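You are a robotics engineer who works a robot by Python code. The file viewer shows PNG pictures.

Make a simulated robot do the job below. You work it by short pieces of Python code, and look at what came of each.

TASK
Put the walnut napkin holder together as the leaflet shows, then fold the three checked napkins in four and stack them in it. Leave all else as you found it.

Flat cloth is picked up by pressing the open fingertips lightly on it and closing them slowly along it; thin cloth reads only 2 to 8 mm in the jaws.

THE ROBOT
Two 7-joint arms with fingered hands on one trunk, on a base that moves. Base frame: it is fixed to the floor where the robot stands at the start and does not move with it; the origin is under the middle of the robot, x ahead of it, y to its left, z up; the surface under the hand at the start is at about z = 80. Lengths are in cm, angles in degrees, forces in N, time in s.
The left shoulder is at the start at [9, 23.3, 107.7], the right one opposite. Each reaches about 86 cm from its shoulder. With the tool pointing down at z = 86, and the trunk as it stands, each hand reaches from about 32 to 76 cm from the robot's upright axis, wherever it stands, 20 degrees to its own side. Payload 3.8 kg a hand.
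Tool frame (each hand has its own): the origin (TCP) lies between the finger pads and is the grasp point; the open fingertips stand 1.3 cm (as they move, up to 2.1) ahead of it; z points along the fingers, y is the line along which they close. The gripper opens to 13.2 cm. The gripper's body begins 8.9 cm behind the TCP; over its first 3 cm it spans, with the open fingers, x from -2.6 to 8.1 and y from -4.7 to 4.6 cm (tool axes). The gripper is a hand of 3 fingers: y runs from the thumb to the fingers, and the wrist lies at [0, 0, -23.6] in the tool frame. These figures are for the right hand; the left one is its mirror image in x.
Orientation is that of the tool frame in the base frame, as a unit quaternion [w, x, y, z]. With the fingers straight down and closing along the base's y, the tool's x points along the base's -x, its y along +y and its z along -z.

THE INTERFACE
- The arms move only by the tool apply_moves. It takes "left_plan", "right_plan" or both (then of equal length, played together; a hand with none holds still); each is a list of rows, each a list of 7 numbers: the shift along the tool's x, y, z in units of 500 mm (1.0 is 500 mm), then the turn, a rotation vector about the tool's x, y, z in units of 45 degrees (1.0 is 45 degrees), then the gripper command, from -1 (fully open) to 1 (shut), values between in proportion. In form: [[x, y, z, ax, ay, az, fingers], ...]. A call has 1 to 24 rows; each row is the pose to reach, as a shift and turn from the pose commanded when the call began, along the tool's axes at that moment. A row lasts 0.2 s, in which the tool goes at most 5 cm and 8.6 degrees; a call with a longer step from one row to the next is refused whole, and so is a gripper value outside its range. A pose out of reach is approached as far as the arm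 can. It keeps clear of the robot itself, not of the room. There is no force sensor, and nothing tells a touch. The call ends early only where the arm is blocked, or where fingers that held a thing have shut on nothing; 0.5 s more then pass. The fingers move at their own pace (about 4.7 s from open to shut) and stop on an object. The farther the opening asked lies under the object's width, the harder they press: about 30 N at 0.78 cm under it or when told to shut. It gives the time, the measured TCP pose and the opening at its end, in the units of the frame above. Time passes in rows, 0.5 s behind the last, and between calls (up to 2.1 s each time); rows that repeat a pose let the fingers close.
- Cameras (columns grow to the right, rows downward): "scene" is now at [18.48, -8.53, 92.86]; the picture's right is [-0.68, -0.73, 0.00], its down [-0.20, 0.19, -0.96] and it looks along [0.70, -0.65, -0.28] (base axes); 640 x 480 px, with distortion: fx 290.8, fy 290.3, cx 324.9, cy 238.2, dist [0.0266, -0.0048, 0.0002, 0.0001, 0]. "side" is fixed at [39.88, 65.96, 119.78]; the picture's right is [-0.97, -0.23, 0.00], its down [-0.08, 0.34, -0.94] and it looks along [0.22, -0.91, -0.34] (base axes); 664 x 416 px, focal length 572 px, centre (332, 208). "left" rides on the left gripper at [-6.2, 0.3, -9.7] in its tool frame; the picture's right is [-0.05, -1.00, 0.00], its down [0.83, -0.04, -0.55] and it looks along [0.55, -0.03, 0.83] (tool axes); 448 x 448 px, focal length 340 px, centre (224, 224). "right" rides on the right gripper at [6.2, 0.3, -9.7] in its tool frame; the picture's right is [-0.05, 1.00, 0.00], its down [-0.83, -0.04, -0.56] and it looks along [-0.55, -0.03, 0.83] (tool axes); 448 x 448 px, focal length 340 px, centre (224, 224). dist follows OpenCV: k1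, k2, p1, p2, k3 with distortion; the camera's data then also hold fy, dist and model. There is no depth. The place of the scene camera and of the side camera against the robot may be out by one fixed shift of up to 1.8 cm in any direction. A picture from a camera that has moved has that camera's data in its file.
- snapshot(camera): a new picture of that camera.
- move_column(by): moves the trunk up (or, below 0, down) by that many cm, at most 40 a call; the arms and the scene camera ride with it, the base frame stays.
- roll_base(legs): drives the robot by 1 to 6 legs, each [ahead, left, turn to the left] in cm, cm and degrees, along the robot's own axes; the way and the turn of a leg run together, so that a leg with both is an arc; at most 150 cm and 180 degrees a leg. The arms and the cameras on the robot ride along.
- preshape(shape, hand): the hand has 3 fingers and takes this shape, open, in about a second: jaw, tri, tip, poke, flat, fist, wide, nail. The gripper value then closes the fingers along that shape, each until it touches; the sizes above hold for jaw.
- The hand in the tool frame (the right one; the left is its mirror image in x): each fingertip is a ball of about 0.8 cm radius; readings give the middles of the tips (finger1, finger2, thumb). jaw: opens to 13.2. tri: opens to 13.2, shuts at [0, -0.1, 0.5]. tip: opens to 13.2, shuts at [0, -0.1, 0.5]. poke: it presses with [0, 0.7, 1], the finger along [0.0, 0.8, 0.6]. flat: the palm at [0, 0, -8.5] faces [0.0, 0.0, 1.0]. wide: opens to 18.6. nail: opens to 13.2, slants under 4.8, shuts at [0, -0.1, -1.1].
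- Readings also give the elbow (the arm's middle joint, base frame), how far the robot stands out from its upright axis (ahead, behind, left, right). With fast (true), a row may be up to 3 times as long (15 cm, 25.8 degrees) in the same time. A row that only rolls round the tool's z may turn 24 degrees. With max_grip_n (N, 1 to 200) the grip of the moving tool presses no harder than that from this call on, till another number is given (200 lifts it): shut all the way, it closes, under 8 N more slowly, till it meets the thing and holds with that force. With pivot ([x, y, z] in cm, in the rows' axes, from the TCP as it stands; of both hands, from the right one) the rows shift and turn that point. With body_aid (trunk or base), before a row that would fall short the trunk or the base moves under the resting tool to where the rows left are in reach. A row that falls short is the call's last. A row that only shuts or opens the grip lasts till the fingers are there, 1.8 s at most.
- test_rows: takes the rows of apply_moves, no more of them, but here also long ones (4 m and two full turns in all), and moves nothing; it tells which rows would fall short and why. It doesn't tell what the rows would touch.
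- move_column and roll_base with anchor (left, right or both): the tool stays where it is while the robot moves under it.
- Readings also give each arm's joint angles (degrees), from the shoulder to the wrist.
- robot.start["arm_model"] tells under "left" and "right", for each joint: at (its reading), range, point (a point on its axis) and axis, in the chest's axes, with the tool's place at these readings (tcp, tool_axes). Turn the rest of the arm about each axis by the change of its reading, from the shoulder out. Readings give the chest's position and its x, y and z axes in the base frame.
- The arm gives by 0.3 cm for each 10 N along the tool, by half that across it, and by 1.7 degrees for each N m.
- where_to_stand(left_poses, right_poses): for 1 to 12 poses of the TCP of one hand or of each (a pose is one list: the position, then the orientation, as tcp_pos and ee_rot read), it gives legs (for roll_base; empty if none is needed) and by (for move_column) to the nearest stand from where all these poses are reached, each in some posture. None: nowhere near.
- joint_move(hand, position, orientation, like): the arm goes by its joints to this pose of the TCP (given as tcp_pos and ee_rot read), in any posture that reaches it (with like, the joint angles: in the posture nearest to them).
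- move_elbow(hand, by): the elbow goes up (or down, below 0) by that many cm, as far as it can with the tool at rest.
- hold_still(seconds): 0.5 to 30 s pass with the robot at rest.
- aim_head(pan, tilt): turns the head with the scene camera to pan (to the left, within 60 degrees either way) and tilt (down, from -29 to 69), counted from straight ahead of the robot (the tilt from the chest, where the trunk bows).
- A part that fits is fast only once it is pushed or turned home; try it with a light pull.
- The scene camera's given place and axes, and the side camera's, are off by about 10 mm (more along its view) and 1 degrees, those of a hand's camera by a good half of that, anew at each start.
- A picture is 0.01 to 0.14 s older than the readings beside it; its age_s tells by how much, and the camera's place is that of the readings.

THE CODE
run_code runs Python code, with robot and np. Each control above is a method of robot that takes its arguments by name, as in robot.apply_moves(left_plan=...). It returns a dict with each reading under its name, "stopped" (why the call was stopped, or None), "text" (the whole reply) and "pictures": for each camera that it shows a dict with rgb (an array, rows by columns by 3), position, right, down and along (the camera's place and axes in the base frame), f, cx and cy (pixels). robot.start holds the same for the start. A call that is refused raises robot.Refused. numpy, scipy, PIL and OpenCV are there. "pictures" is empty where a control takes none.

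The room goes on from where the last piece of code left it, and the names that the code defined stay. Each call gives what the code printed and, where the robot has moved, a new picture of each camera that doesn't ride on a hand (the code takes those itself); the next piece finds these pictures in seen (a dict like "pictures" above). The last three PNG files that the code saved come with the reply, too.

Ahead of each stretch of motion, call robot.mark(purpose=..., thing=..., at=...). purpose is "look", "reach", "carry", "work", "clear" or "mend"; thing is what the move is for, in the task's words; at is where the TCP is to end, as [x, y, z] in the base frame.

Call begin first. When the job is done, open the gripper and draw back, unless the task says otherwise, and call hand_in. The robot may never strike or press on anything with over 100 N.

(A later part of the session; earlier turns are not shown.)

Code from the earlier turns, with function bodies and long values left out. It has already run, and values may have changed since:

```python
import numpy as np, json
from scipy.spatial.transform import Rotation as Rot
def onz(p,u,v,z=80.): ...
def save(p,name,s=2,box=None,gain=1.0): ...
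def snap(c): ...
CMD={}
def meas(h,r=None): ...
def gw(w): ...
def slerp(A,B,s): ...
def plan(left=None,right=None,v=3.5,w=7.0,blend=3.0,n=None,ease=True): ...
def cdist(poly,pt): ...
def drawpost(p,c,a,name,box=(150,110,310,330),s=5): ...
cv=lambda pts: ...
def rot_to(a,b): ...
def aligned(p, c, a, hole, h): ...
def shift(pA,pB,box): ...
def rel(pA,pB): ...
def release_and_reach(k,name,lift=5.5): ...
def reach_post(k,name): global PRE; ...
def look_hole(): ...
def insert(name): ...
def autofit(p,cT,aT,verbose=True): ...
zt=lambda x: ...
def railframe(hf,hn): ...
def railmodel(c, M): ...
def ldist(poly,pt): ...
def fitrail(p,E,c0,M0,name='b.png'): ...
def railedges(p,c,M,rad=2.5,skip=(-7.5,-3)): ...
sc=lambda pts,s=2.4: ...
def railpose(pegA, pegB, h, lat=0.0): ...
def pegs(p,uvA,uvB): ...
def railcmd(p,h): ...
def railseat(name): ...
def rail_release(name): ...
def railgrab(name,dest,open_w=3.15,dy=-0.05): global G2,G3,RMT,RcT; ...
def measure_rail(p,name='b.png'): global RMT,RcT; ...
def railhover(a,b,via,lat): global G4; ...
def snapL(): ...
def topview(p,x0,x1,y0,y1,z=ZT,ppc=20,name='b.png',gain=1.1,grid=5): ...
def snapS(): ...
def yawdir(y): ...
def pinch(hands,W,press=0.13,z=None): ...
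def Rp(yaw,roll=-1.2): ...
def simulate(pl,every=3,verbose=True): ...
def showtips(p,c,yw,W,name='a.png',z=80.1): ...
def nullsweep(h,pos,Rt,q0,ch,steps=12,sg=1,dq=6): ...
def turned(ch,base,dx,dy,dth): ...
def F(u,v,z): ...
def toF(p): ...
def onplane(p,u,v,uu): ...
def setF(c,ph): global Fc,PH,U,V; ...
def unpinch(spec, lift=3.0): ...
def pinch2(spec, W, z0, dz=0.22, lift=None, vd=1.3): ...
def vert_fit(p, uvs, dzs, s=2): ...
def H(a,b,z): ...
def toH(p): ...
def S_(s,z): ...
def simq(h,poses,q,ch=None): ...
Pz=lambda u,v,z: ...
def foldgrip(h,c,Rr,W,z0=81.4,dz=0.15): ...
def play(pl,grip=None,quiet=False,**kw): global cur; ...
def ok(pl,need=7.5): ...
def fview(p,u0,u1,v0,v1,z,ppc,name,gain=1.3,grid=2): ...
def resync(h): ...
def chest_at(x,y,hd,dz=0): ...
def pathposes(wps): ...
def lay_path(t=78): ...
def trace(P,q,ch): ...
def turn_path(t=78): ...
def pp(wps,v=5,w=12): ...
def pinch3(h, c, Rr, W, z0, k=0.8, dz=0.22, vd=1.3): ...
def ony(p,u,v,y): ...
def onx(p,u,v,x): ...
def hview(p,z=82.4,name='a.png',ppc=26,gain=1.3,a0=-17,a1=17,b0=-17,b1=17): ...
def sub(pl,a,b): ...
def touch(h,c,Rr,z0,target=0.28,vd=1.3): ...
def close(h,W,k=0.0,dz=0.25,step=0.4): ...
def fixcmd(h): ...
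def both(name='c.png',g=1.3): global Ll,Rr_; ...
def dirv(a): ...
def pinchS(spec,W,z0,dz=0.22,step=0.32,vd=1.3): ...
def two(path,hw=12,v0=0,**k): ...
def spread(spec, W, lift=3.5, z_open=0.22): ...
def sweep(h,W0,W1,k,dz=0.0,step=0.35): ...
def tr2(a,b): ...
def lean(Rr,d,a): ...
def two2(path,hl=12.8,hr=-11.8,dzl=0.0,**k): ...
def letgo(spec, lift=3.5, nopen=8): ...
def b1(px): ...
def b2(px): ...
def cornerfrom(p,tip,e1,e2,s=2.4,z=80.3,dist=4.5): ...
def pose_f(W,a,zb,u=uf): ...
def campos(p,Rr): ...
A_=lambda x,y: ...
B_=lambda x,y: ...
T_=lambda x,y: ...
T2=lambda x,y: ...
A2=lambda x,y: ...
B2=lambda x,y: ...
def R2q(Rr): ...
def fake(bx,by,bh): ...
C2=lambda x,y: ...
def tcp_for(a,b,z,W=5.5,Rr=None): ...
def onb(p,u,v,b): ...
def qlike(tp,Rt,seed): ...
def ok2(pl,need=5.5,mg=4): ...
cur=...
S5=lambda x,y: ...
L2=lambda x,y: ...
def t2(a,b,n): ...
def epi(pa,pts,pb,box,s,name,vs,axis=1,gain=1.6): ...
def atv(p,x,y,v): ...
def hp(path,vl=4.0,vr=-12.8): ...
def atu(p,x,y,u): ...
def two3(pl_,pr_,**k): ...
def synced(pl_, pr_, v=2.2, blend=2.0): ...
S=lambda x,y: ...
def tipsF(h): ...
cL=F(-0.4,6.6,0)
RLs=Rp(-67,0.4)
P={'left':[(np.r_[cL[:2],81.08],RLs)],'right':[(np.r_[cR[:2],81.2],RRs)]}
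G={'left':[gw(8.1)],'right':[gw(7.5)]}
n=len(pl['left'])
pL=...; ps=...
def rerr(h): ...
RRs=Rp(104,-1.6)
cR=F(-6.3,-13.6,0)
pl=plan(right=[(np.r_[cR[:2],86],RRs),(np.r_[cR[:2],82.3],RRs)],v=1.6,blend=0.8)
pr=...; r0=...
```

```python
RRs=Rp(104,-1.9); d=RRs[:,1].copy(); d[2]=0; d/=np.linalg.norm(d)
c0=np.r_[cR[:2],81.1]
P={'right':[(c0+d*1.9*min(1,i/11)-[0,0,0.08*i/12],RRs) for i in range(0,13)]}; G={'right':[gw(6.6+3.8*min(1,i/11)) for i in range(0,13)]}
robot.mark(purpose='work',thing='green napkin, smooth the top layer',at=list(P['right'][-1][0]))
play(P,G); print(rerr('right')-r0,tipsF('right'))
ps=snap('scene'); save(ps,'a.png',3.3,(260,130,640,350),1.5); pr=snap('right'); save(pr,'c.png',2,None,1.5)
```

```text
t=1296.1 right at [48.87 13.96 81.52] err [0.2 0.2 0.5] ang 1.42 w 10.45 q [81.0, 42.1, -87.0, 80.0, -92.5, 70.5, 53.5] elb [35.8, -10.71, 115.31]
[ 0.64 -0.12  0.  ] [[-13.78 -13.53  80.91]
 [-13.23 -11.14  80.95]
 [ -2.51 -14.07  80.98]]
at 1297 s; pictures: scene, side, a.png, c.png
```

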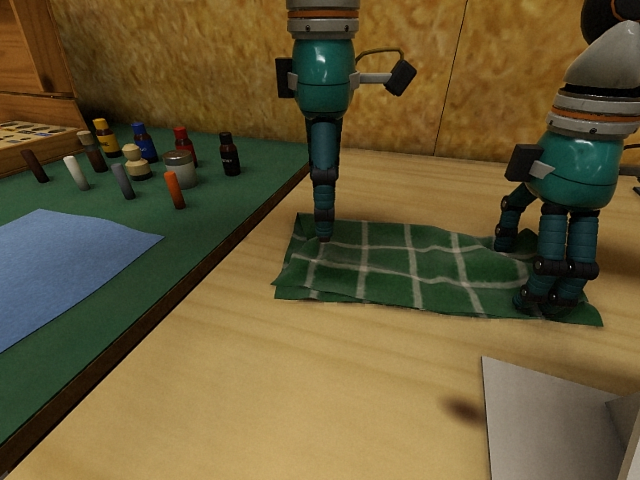

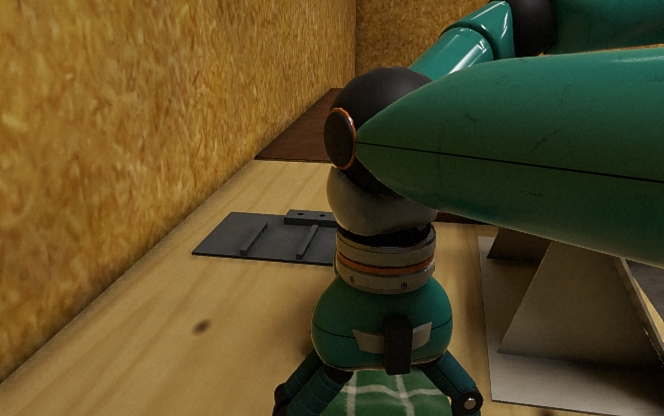

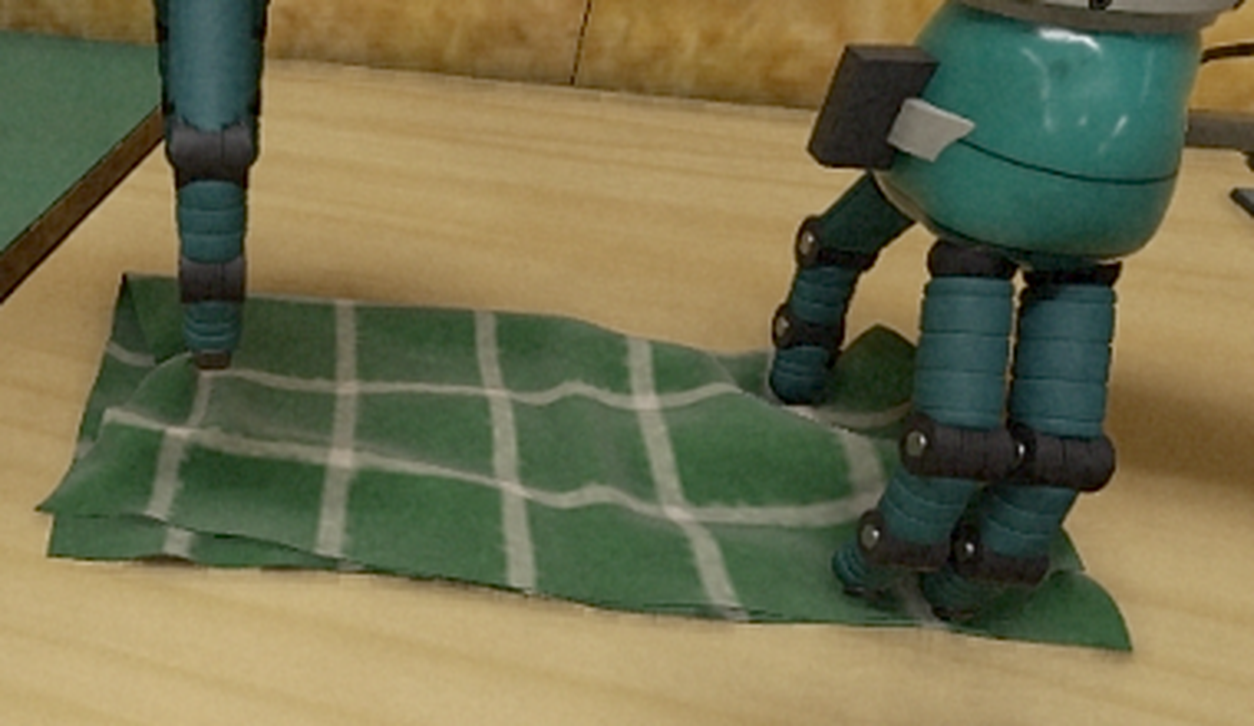

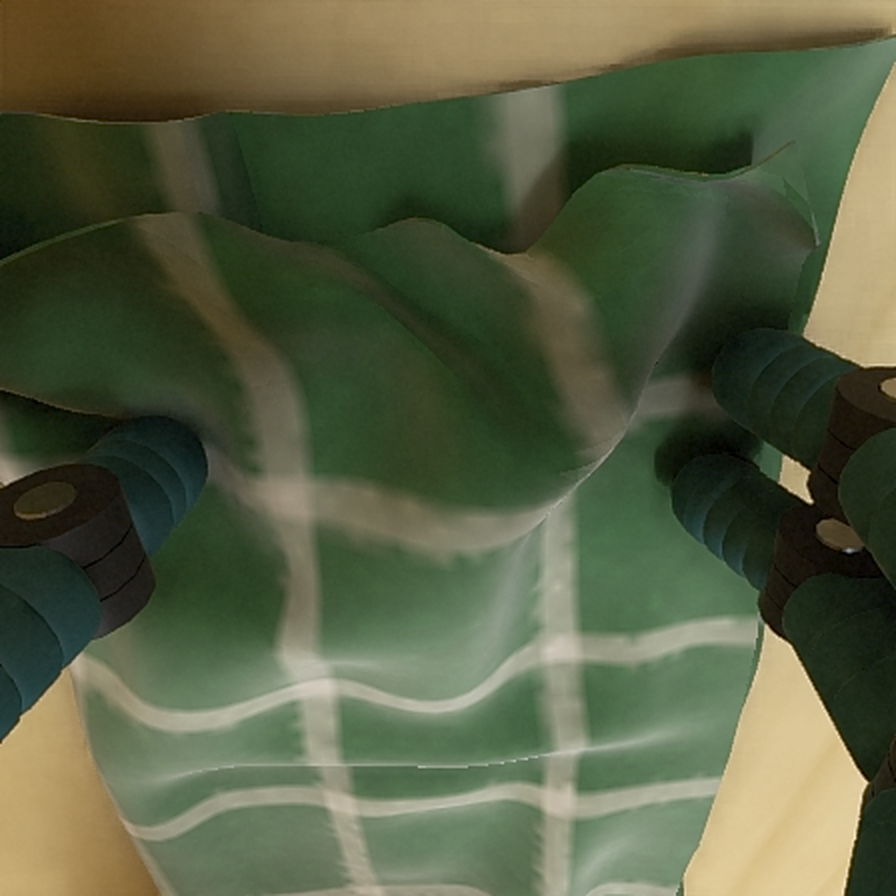

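```python
p0=CMD['right'][0]
pl=plan(right=[(p0+[0,0,5],RRs),(F(-6,-7,93),Rp(80))],left=[(F(-5,14,96),Rp(-67))],v=2.5,blend=1.5)
if ok2(pl,need=6.3):
    robot.mark(purpose='clear',thing='green napkin',at=list(F(-6,-7,93)))
    play(pl,{'left':gw(5),'right':[gw(10.4)]*3+[gw(8)]*(len(pl['right'])-3)})
    ps=snap('scene'); save(ps,'a.png',3.3,(260,130,640,350),1.5); pL=snap('left'); pr=snap('right')
    fview(pL,-17,9,-21,17,80.7,30,'b.png',1.3,grid=2); fview(ps,-17,9,-22,16,80.7,30,'c.png',1.5,grid=2)
```

```text
left end q [  88.   49.  -73.   94.  -89.   87. -107.] elbow [ 19.  61. 121.] wrist [ 40.  40. 120.] min clear [40.4 25.  24.6] margin 28 ik err 0.0
right end q [ 93.  38. -82.  79. -84.  81.  81.] elbow [ 36.  -7. 121.] wrist [ 49.  20. 117.] min clear [ 8.7  9.3 18.1] margin 34 ik err 0.01
t=1299.2 left at [40.89 40.15 96.01] err [-0.04  0.02  0.01] ang 0.46 w 5.1 q [87.7, 49.6, -73.3, 94.4, -89.7, 86.9, -106.6] elb [19.01, 60.9, 120.9]
t=1299.2 right at [48.15 20.45 93.05] err [-0.06  0.04  0.05] ang 0.72 w 7.92 q [93.3, 39.0, -83.4, 79.9, -84.2, 80.1, 81.6] elb [36.5, -6.7, 121.4]
at 1299 s; pictures: scene, side, a.png, b.png, c.png
```

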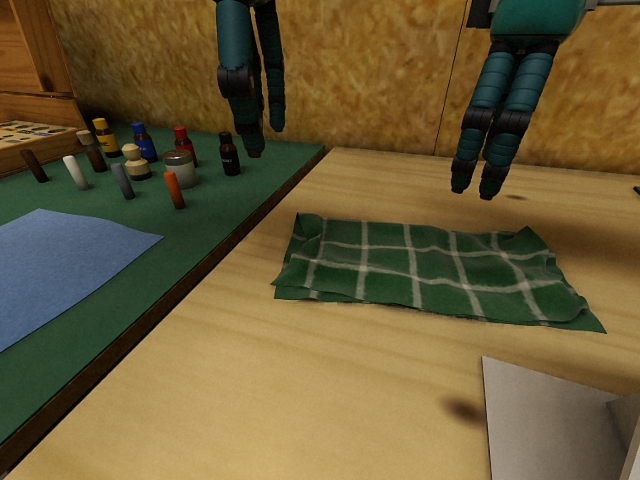

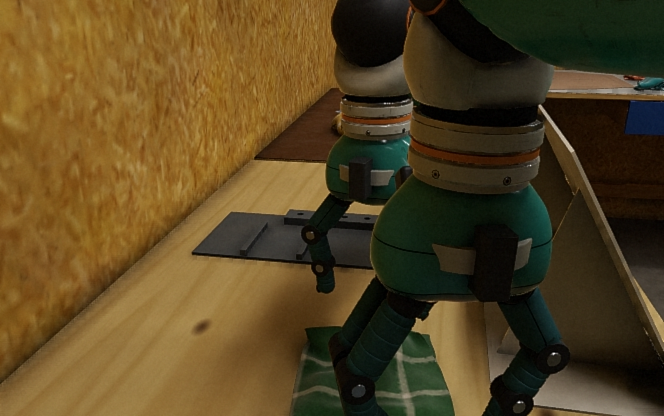

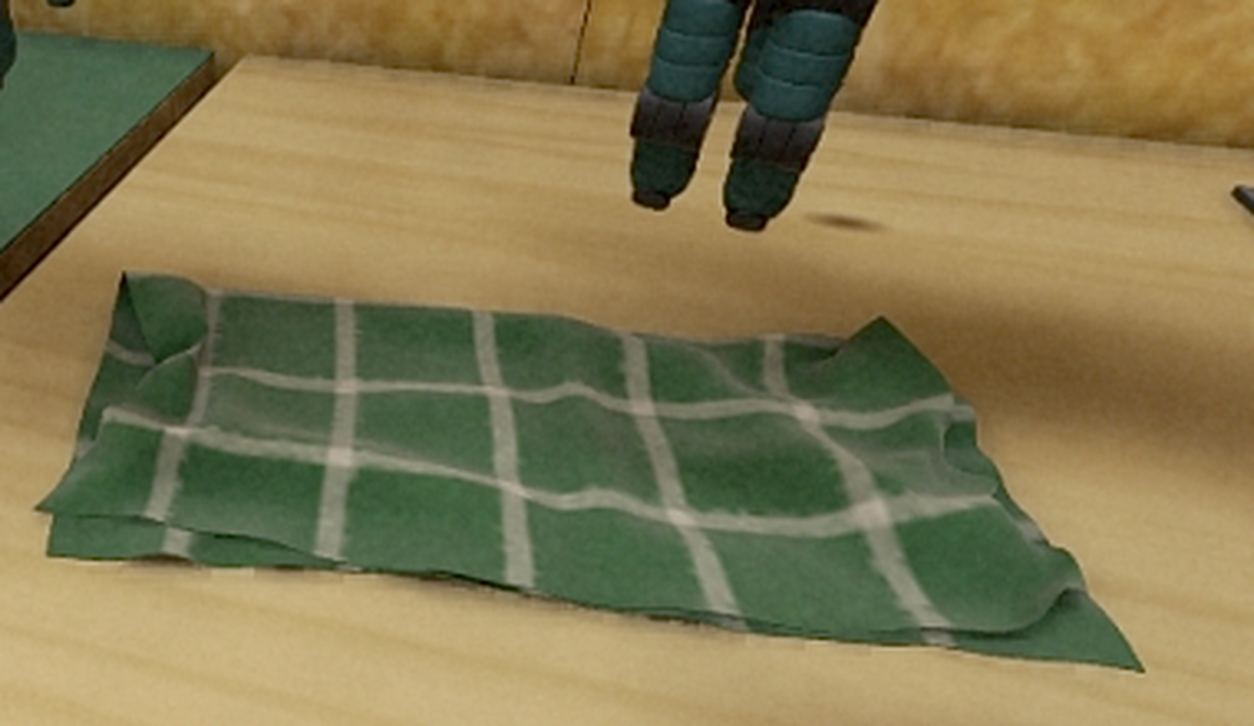

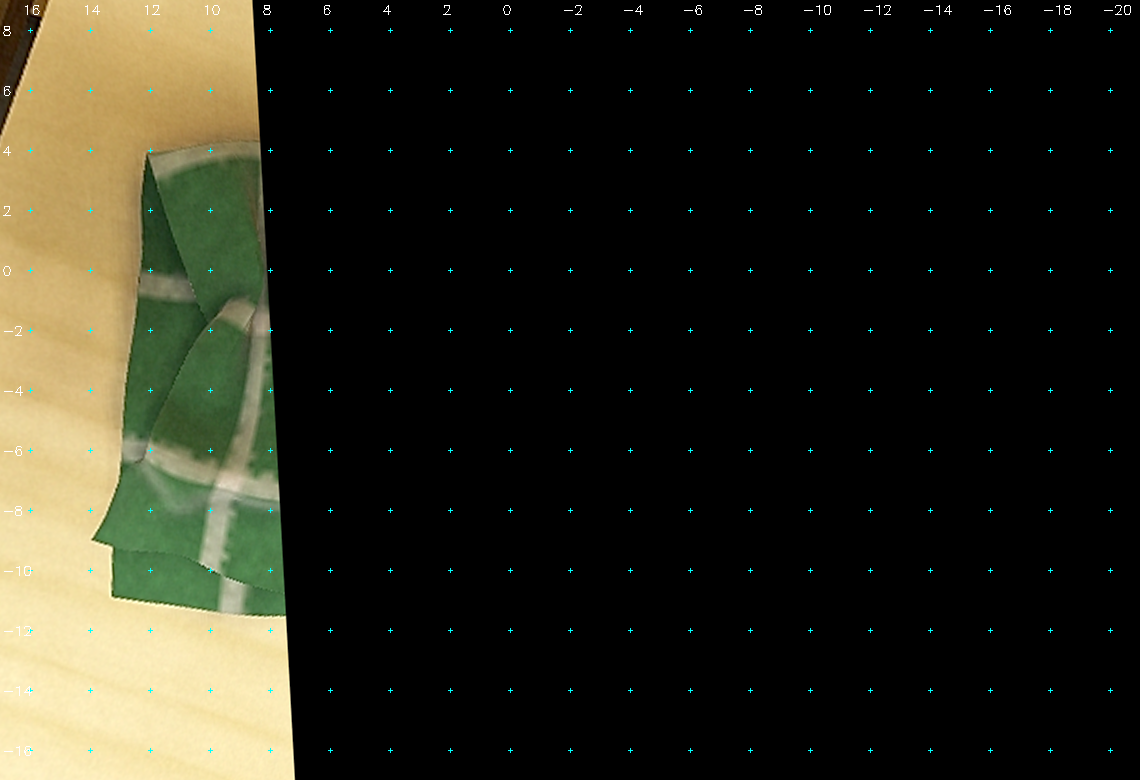

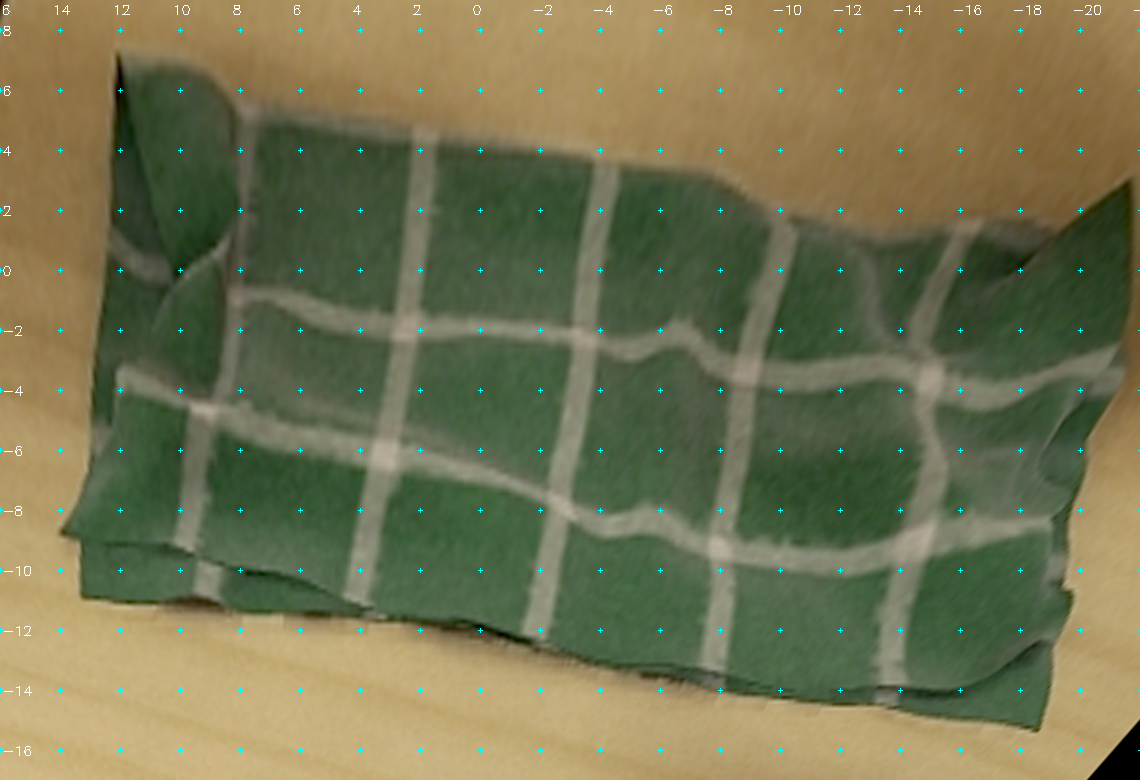

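```python
RC=Rp(14.5,-0.8); c=F(-4.8,-3.0,0)
pl=plan(right=[(F(-5,-4,91),Rp(40)),(np.r_[c[:2],87],RC)],left=[(F(-15,20,104),Rp(-40))],v=3.0,w=8,blend=1.5)
if ok2(pl,need=6.3):
    robot.mark(purpose='reach',thing='green napkin, middle of the strip',at=list(F(-4.8,-3,81.5)))
    play(pl,{'right':gw(7)})
    pr=snap('right'); ps=snap('scene')
    fview(pr,-17,9,-21,17,80.7,30,'b.png',1.5,grid=2); showtips(pr,c,14.5,7,'a.png',80.6)
```

```text
left end q [ 92.  66. -67. 120. -78.  92. -68.] elbow [ 13.  66. 126.] wrist [ 29.  41. 128.] min clear [44.8 28.9 25.6] margin 23 ik err 0.01
right end q [ 91.  30. -88.  72. -86.  74. 148.] elbow [ 36.  -2. 118.] wrist [ 48.  24. 111.] min clear [11.1 11.9 18.3] margin 24 ik err 0.01
t=1302.2 left at [ 29.35  41.8  104.  ] err [-0.03  0.05  0.  ] ang 0.91 w 5.1 q [91.5, 66.4, -66.5, 121.1, -79.3, 92.5, -67.6] elb [12.5, 66.4, 125.9]
t=1302.2 right at [47.66 24.58 87.05] err [-0.09  0.02  0.05] ang 0.69 w 6.95 q [90.6, 30.0, -87.1, 72.8, -87.5, 74.1, 148.9] elb [36.3, -2.51, 118.21]
at 1302 s; pictures: scene, side, b.png, a.png
```

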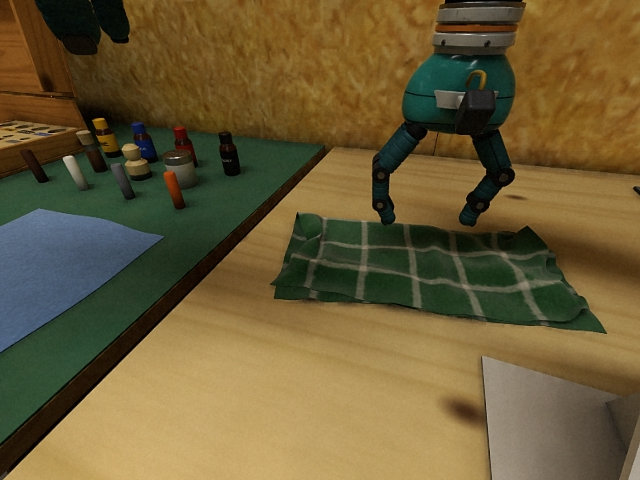

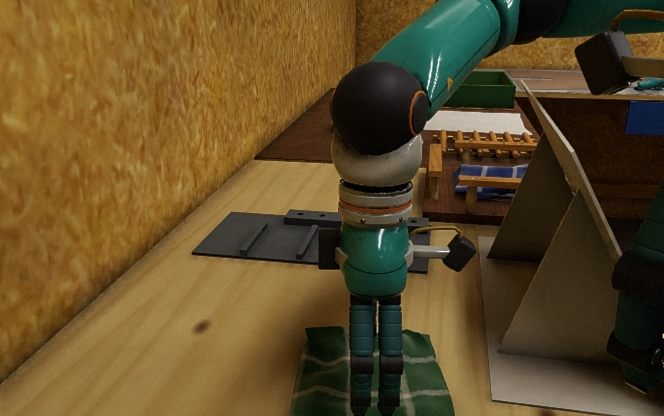

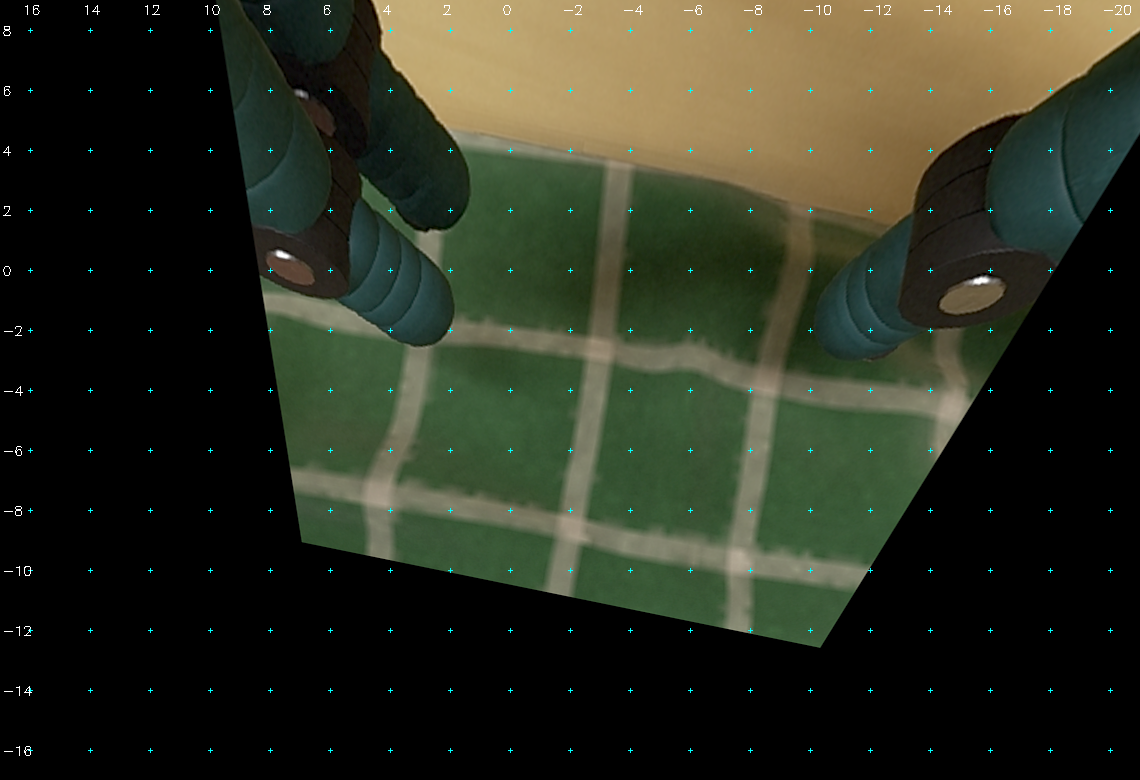

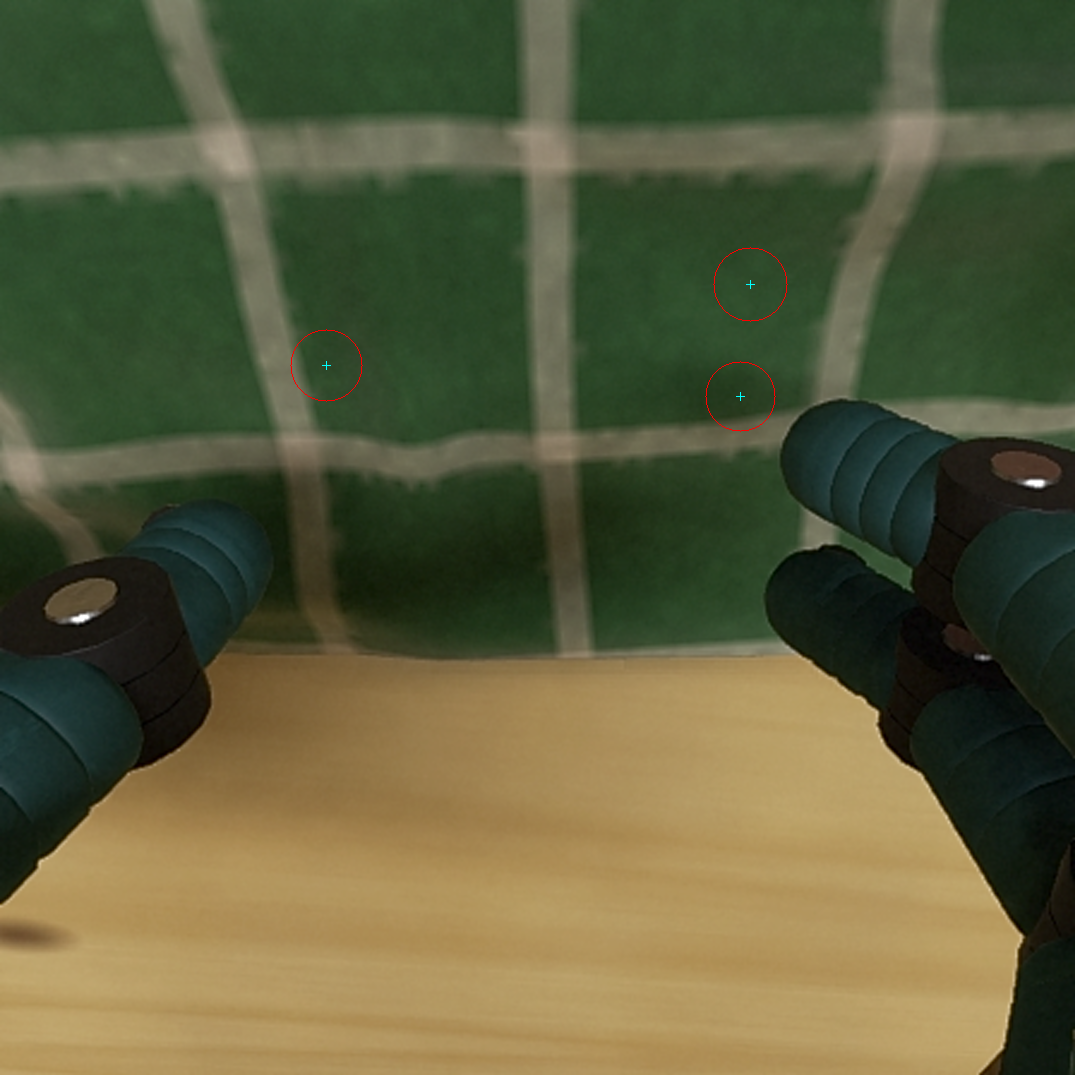

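```python
RC=Rp(14.5,-1.3); c=F(-4.6,-3.1,0)
play(plan(right=[(np.r_[c[:2],82.6],RC)],v=1.8),quiet=True); r0=rerr('right'); print(r0,tipsF('right'))
robot.mark(purpose='work',thing='green napkin, second fold',at=list(F(-4.6,-3.1,81.3)))
z=touch('right',c,RC,81.25,0.3); print(rerr('right')-r0)
sweep('right',7,4.2,0.0)
pr=snap('right'); ps=snap('scene'); save(pr,'a.png',2,None,1.6); save(ps,'b.png',3.3,(260,130,640,350),1.5)
```

```text
[ 0.11 -0.62  0.13] [[-5.19  1.25 82.28]
 [-2.68  1.09 82.35]
 [-5.16 -7.33 82.28]]
touch 81.25 give 0.25 [[1.27, 4.1, 0.51], [-1.23, 4.31, 0.47], [-0.05, -4.38, 0.35]]
[ 0.24 -0.08  0.  ]
t=1308.2 right at [48.02 24.62 81.38] err [0.04 0.07 0.13] ang 0.75 w 2.6 q [85.7, 26.4, -88.9, 67.2, -90.1, 69.5, 146.4] elb [35.81, -1.5, 114.79]
at 1308 s; pictures: scene, side, a.png, b.png
```

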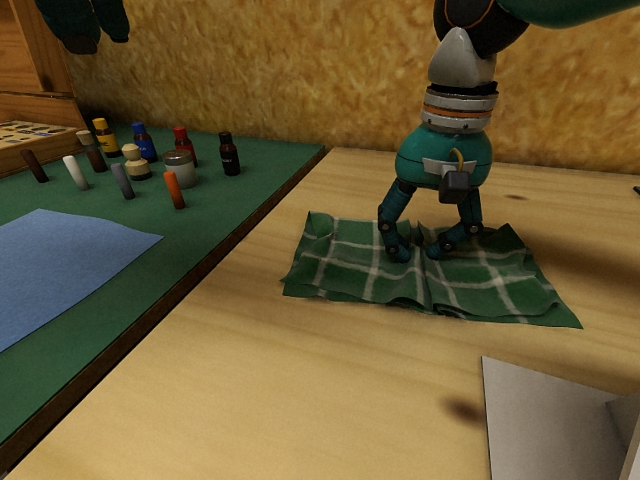

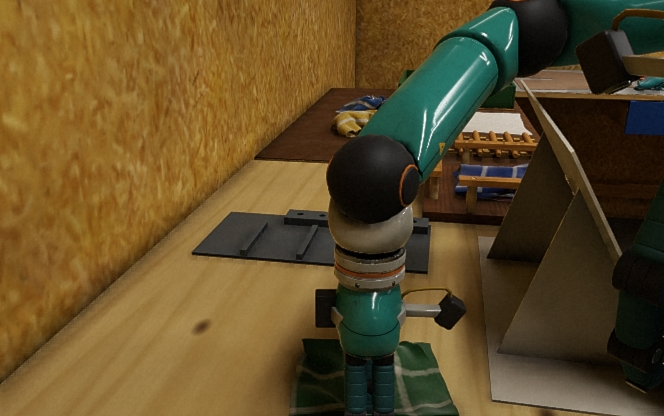

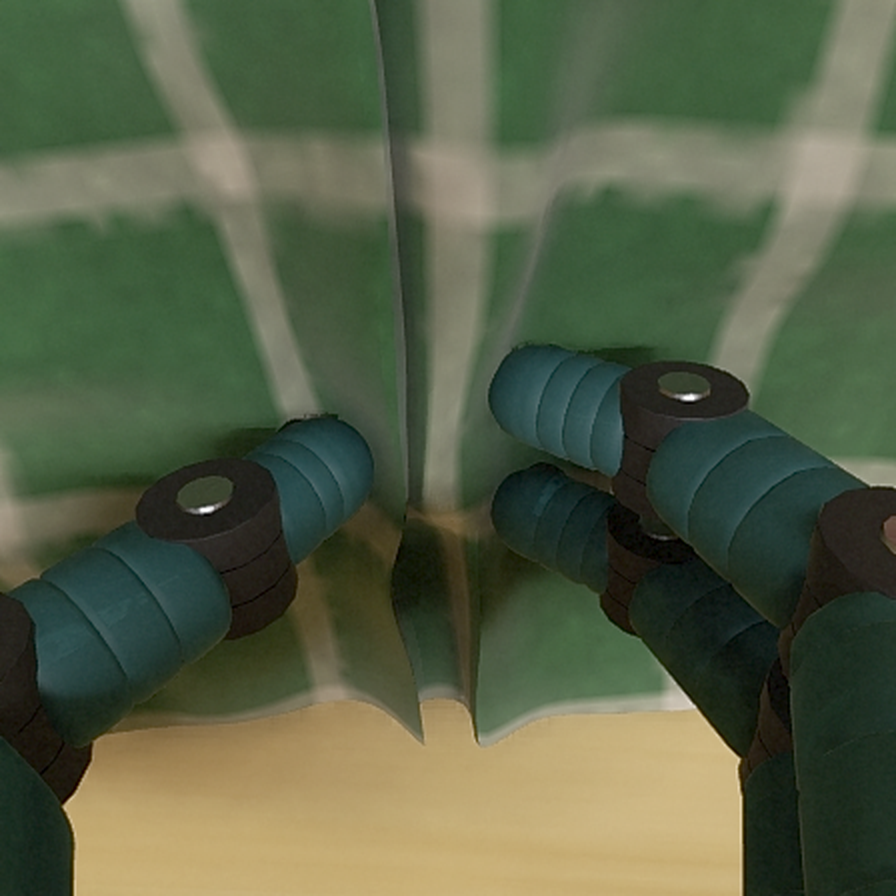

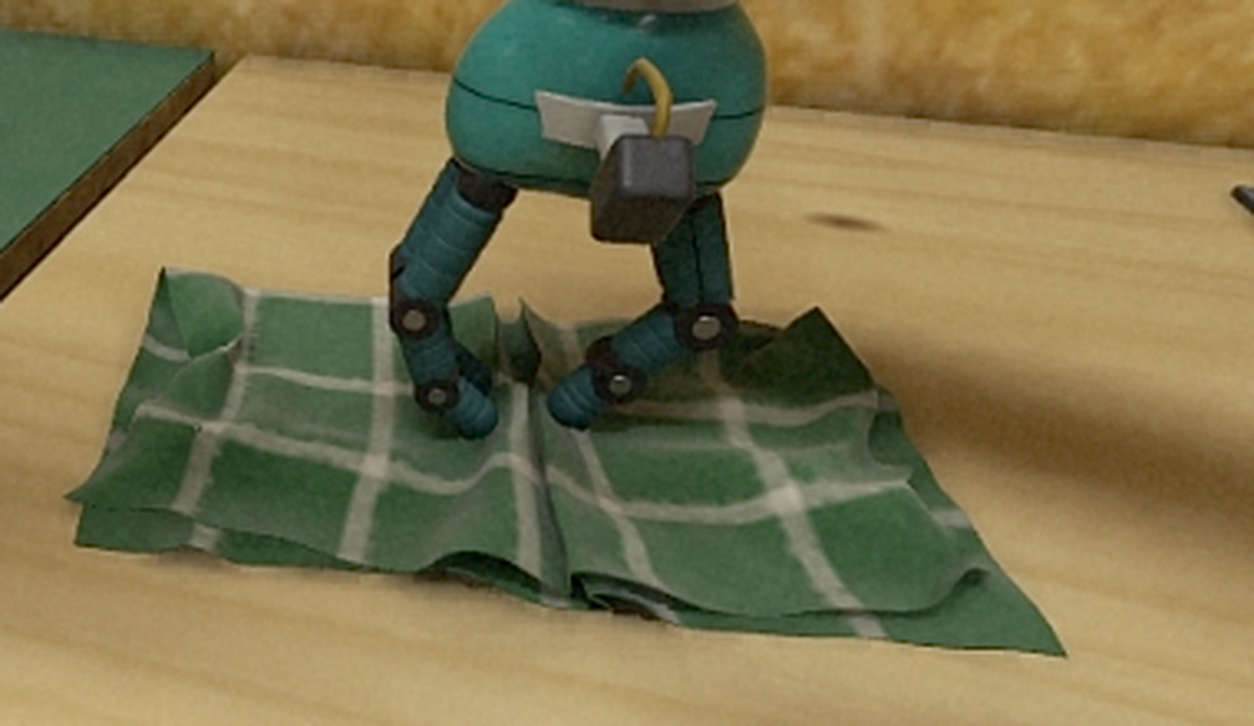

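```python
print(cur['right_fingertips'],tipsF('right'))
d=RC[:,1].copy(); d[2]=0; d/=np.linalg.norm(d); c0=CMD['right'][0].copy()
robot.mark(purpose='mend',thing='green napkin, second fold',at=list(c0+1.4*d))
ws=[4.5,4.8,5.1,5.4,5.7,5.7,5.7]
play({'right':[(c0+d*1.4*min(1,(i+1)/5),RC) for i in range(len(ws))]},{'right':[gw(w) for w in ws]}); print(tipsF('right'))
pr=snap('right'); ps=snap('scene'); save(pr,'a.png',2,None,1.6); save(ps,'b.png',3.3,(260,130,640,350),1.5)
```

```text
[[1.22, 1.73, 0.38], [-1.11, 1.64, 0.37], [-0.02, -1.87, 0.23]] [[-5.47 -1.15 81.02]
 [-3.18 -1.59 81.06]
 [-4.79 -4.9  81.11]]
t=1310.1 right at [47.64 26.01 81.31] err [0.01 0.11 0.06] ang 0.62 w 4.0 q [86.1, 24.2, -88.8, 65.4, -90.0, 69.8, 146.7] elb [35.6, -0.3, 114.6]
[[-5.19  0.82 81.06]
 [-2.76  0.53 81.04]
 [-4.72 -4.1  81.18]]
at 1310 s; pictures: scene, side, a.png, b.png
```

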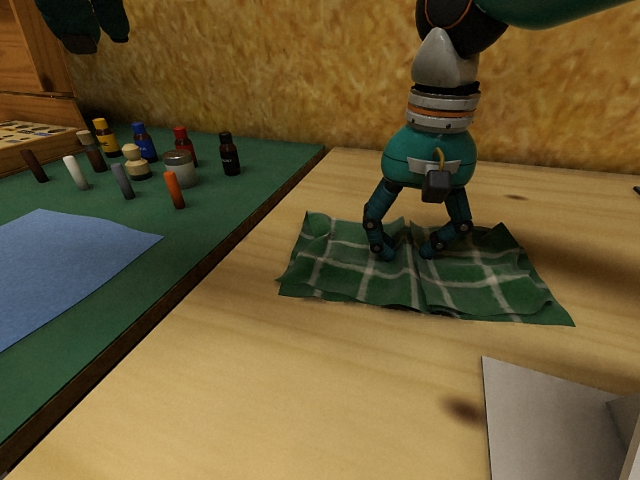

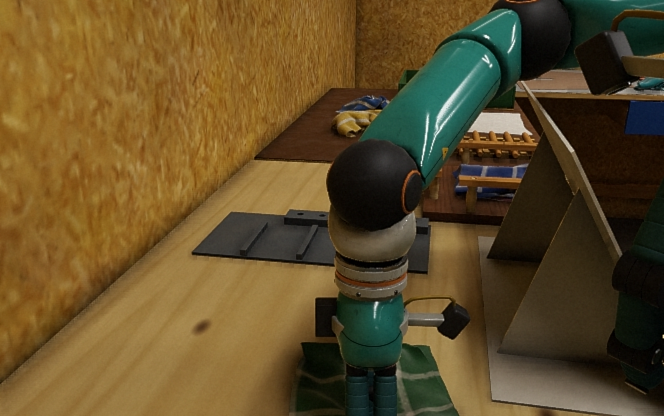

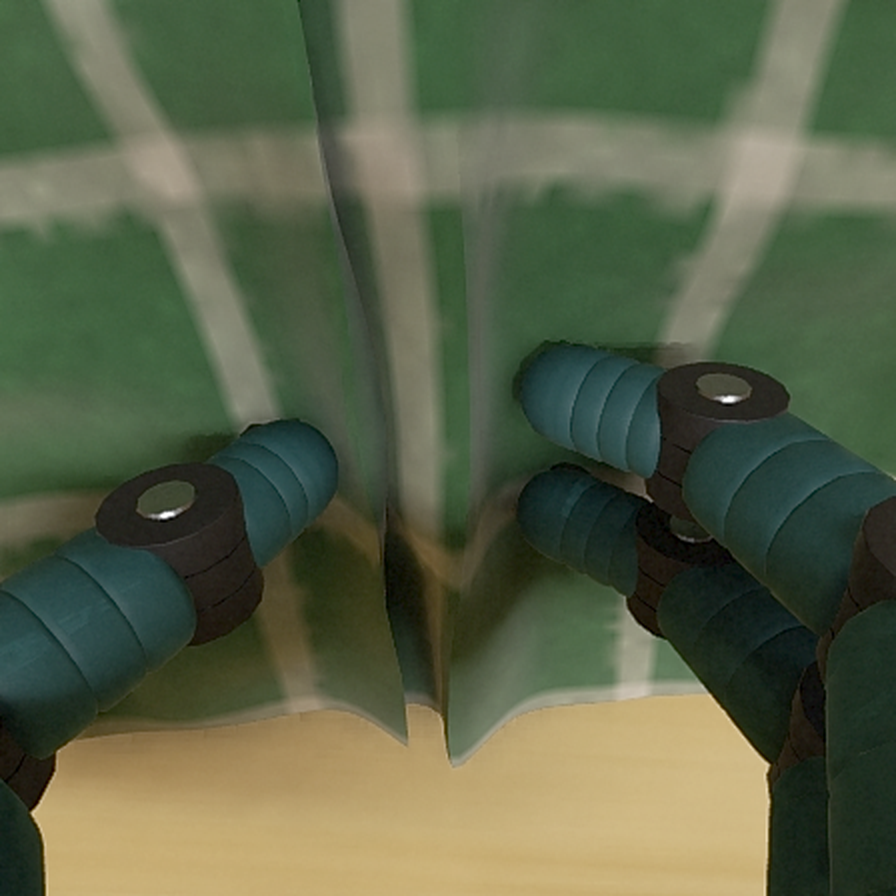

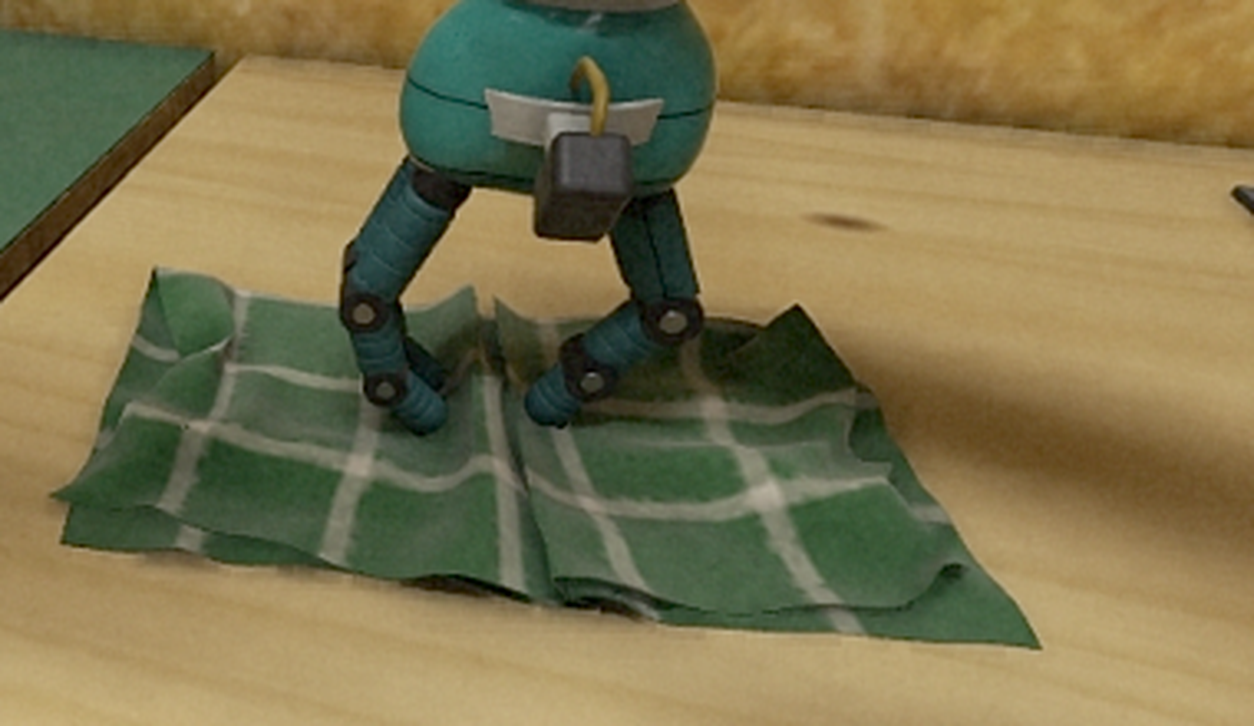

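```python
c1=CMD['right'][0].copy()
ws=list(np.linspace(6.0,8.6,9))+[8.6,8.6]
P=[(c1-d*0.5*min(1,(i+1)/9)-[0,0,0.15*min(1,(i+1)/2)],RC) for i in range(len(ws))]
play({'right':P},{'right':[gw(w) for w in ws]}); print(tipsF('right'))
pr=snap('right'); ps=snap('scene'); save(pr,'a.png',2,None,1.6); save(ps,'b.png',3.3,(260,130,640,350),1.5)
```

```text
t=1313.8 right at [47.79 25.49 81.48] err [0.04 0.07 0.38] ang 0.93 w 8.65 q [86.2, 24.9, -88.9, 65.9, -90.2, 70.0, 146.7] elb [35.69, -0.61, 114.69]
[[-4.77  3.09 81.  ]
 [-2.48  2.65 81.11]
 [-5.15 -7.51 81.04]]
at 1314 s; pictures: scene, side, a.png, b.png
```

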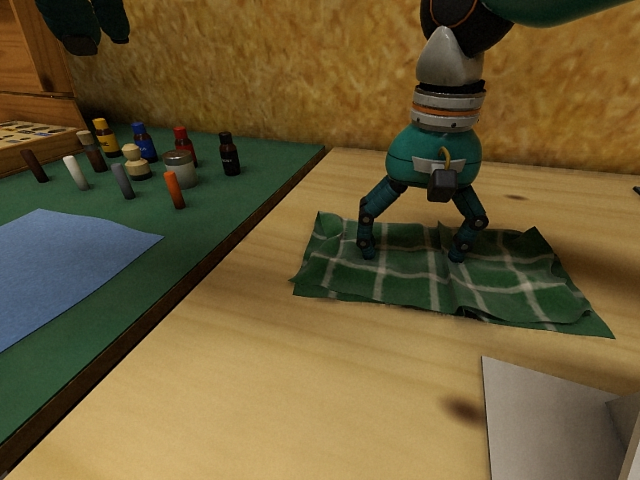

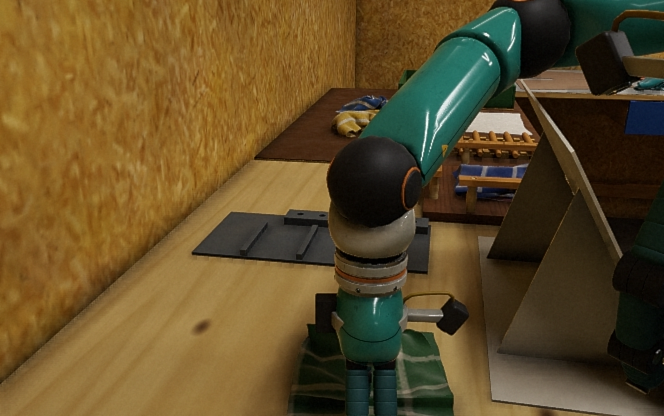

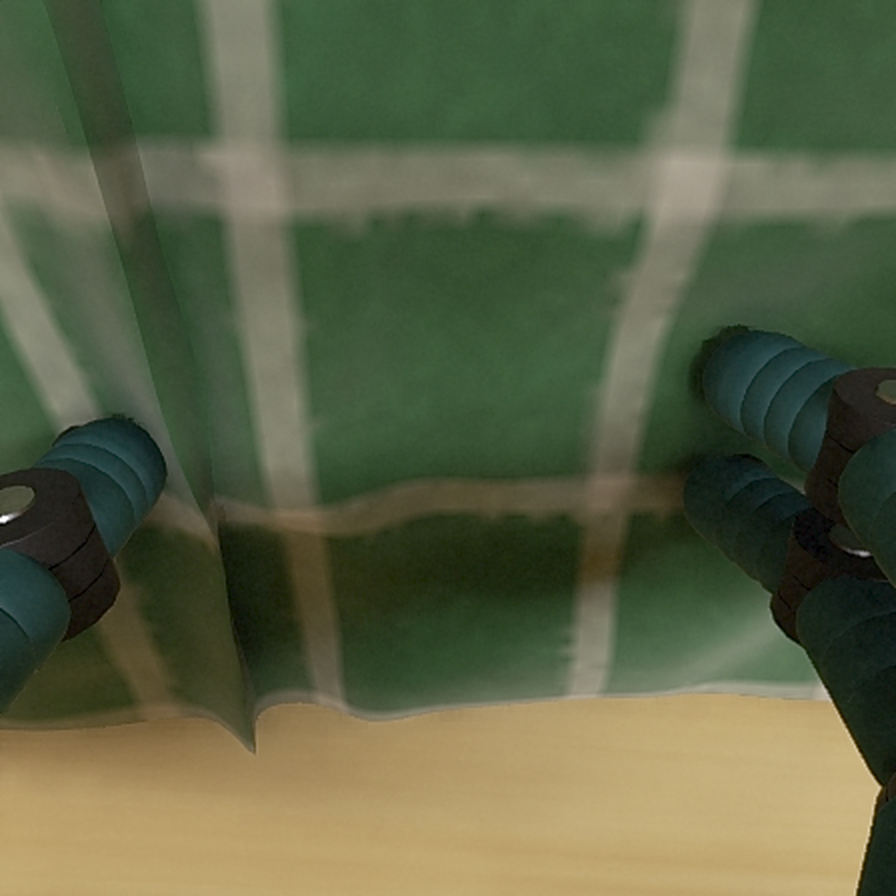

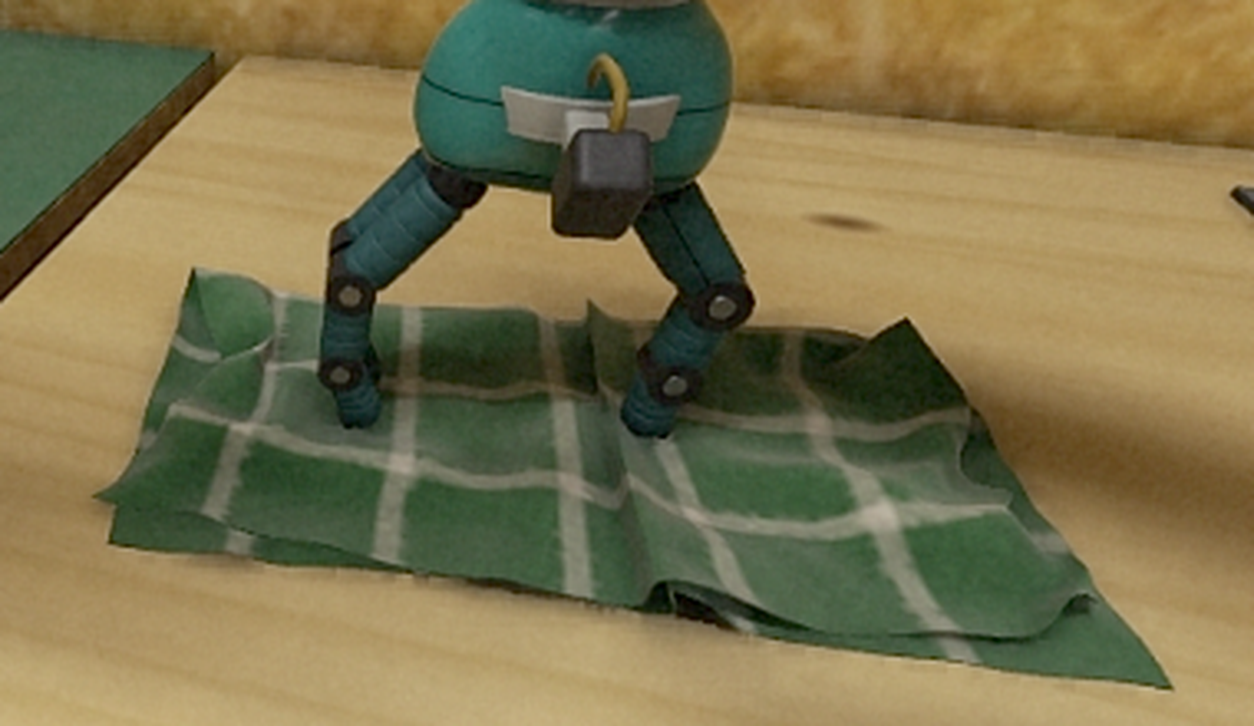

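```python
print('load tilt',rerr('right')-r0)
Tt=tipsF('right'); th=Tt[2]
for nm,x,y in (('mid stripe',290,450),('mid stripe near',255,180),('next stripe',95,480),('left stripe',620,400),('crest',205,450)): print(nm,toF(onz(pr,x/2,y/2,80.6 if nm!='crest' else 82)))
print(Tt)
```

```text
load tilt [ 0.37 -0.18 -0.12]
mid stripe [-4.1 -5.3 80.6]
mid stripe near [-8.8 -4.2 80.6]
next stripe [-4.2 -9.2 80.6]
left stripe [-3.9  0.9 80.6]
crest [-5.3 -6.1 82. ]
[[-4.77  3.09 81.  ]
 [-2.48  2.65 81.11]
 [-5.15 -7.51 81.04]]
at 1314 s; pictures: none, as the robot has not moved
```

```python
RC=Rp(11,-0.5); c=F(-4.8,-4.65,0); p0=CMD['right'][0]
P=[(p0+[0,0,0.8],CMD['right'][1]),(p0+[0,0,1.6],CMD['right'][1])]+[(p0+(np.r_[c[:2],p0[2]+1.6]-p0)*[f,f,1],slerp(CMD['right'][1],RC,f)) for f in (0.3,0.6,0.9,1,1,1)]
G=[gw(w) for w in (8.6,8.6,7.6,6.6,5.8,5.5,5.5,5.5)]
play({'right':P},{'right':G}); r0=rerr('right'); print(r0,tipsF('right'))
pr=snap('right'); save(pr,'a.png',2,None,1.6)
z=touch('right',c,RC,81.2,0.33); print(rerr('right')-r0,tipsF('right'),cur['right_gripper_width'])
```

```text
t=1315.8 right at [48.43 23.11 82.8 ] err [0.03 0.07 0.1 ] ang 0.69 w 5.45 q [86.6, 29.4, -88.5, 70.0, -89.6, 70.8, 149.4] elb [36.11, -2.9, 115.81]
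[-0.25 -0.53 -0.37] [[-5.19 -0.82 82.35]
 [-2.84 -1.37 82.34]
 [-5.44 -8.15 82.37]]
touch 81.2 give 0.3 [[1.2, 3.61, 0.49], [-1.21, 3.54, 0.52], [-0.03, -3.62, 0.38]]
[ 0.26 -0.32  0.58] [[-5.1  -0.86 81.02]
 [-2.76 -1.44 81.03]
 [-5.43 -8.19 81.09]] 5.5
at 1317 s; pictures: scene, side, a.png
```

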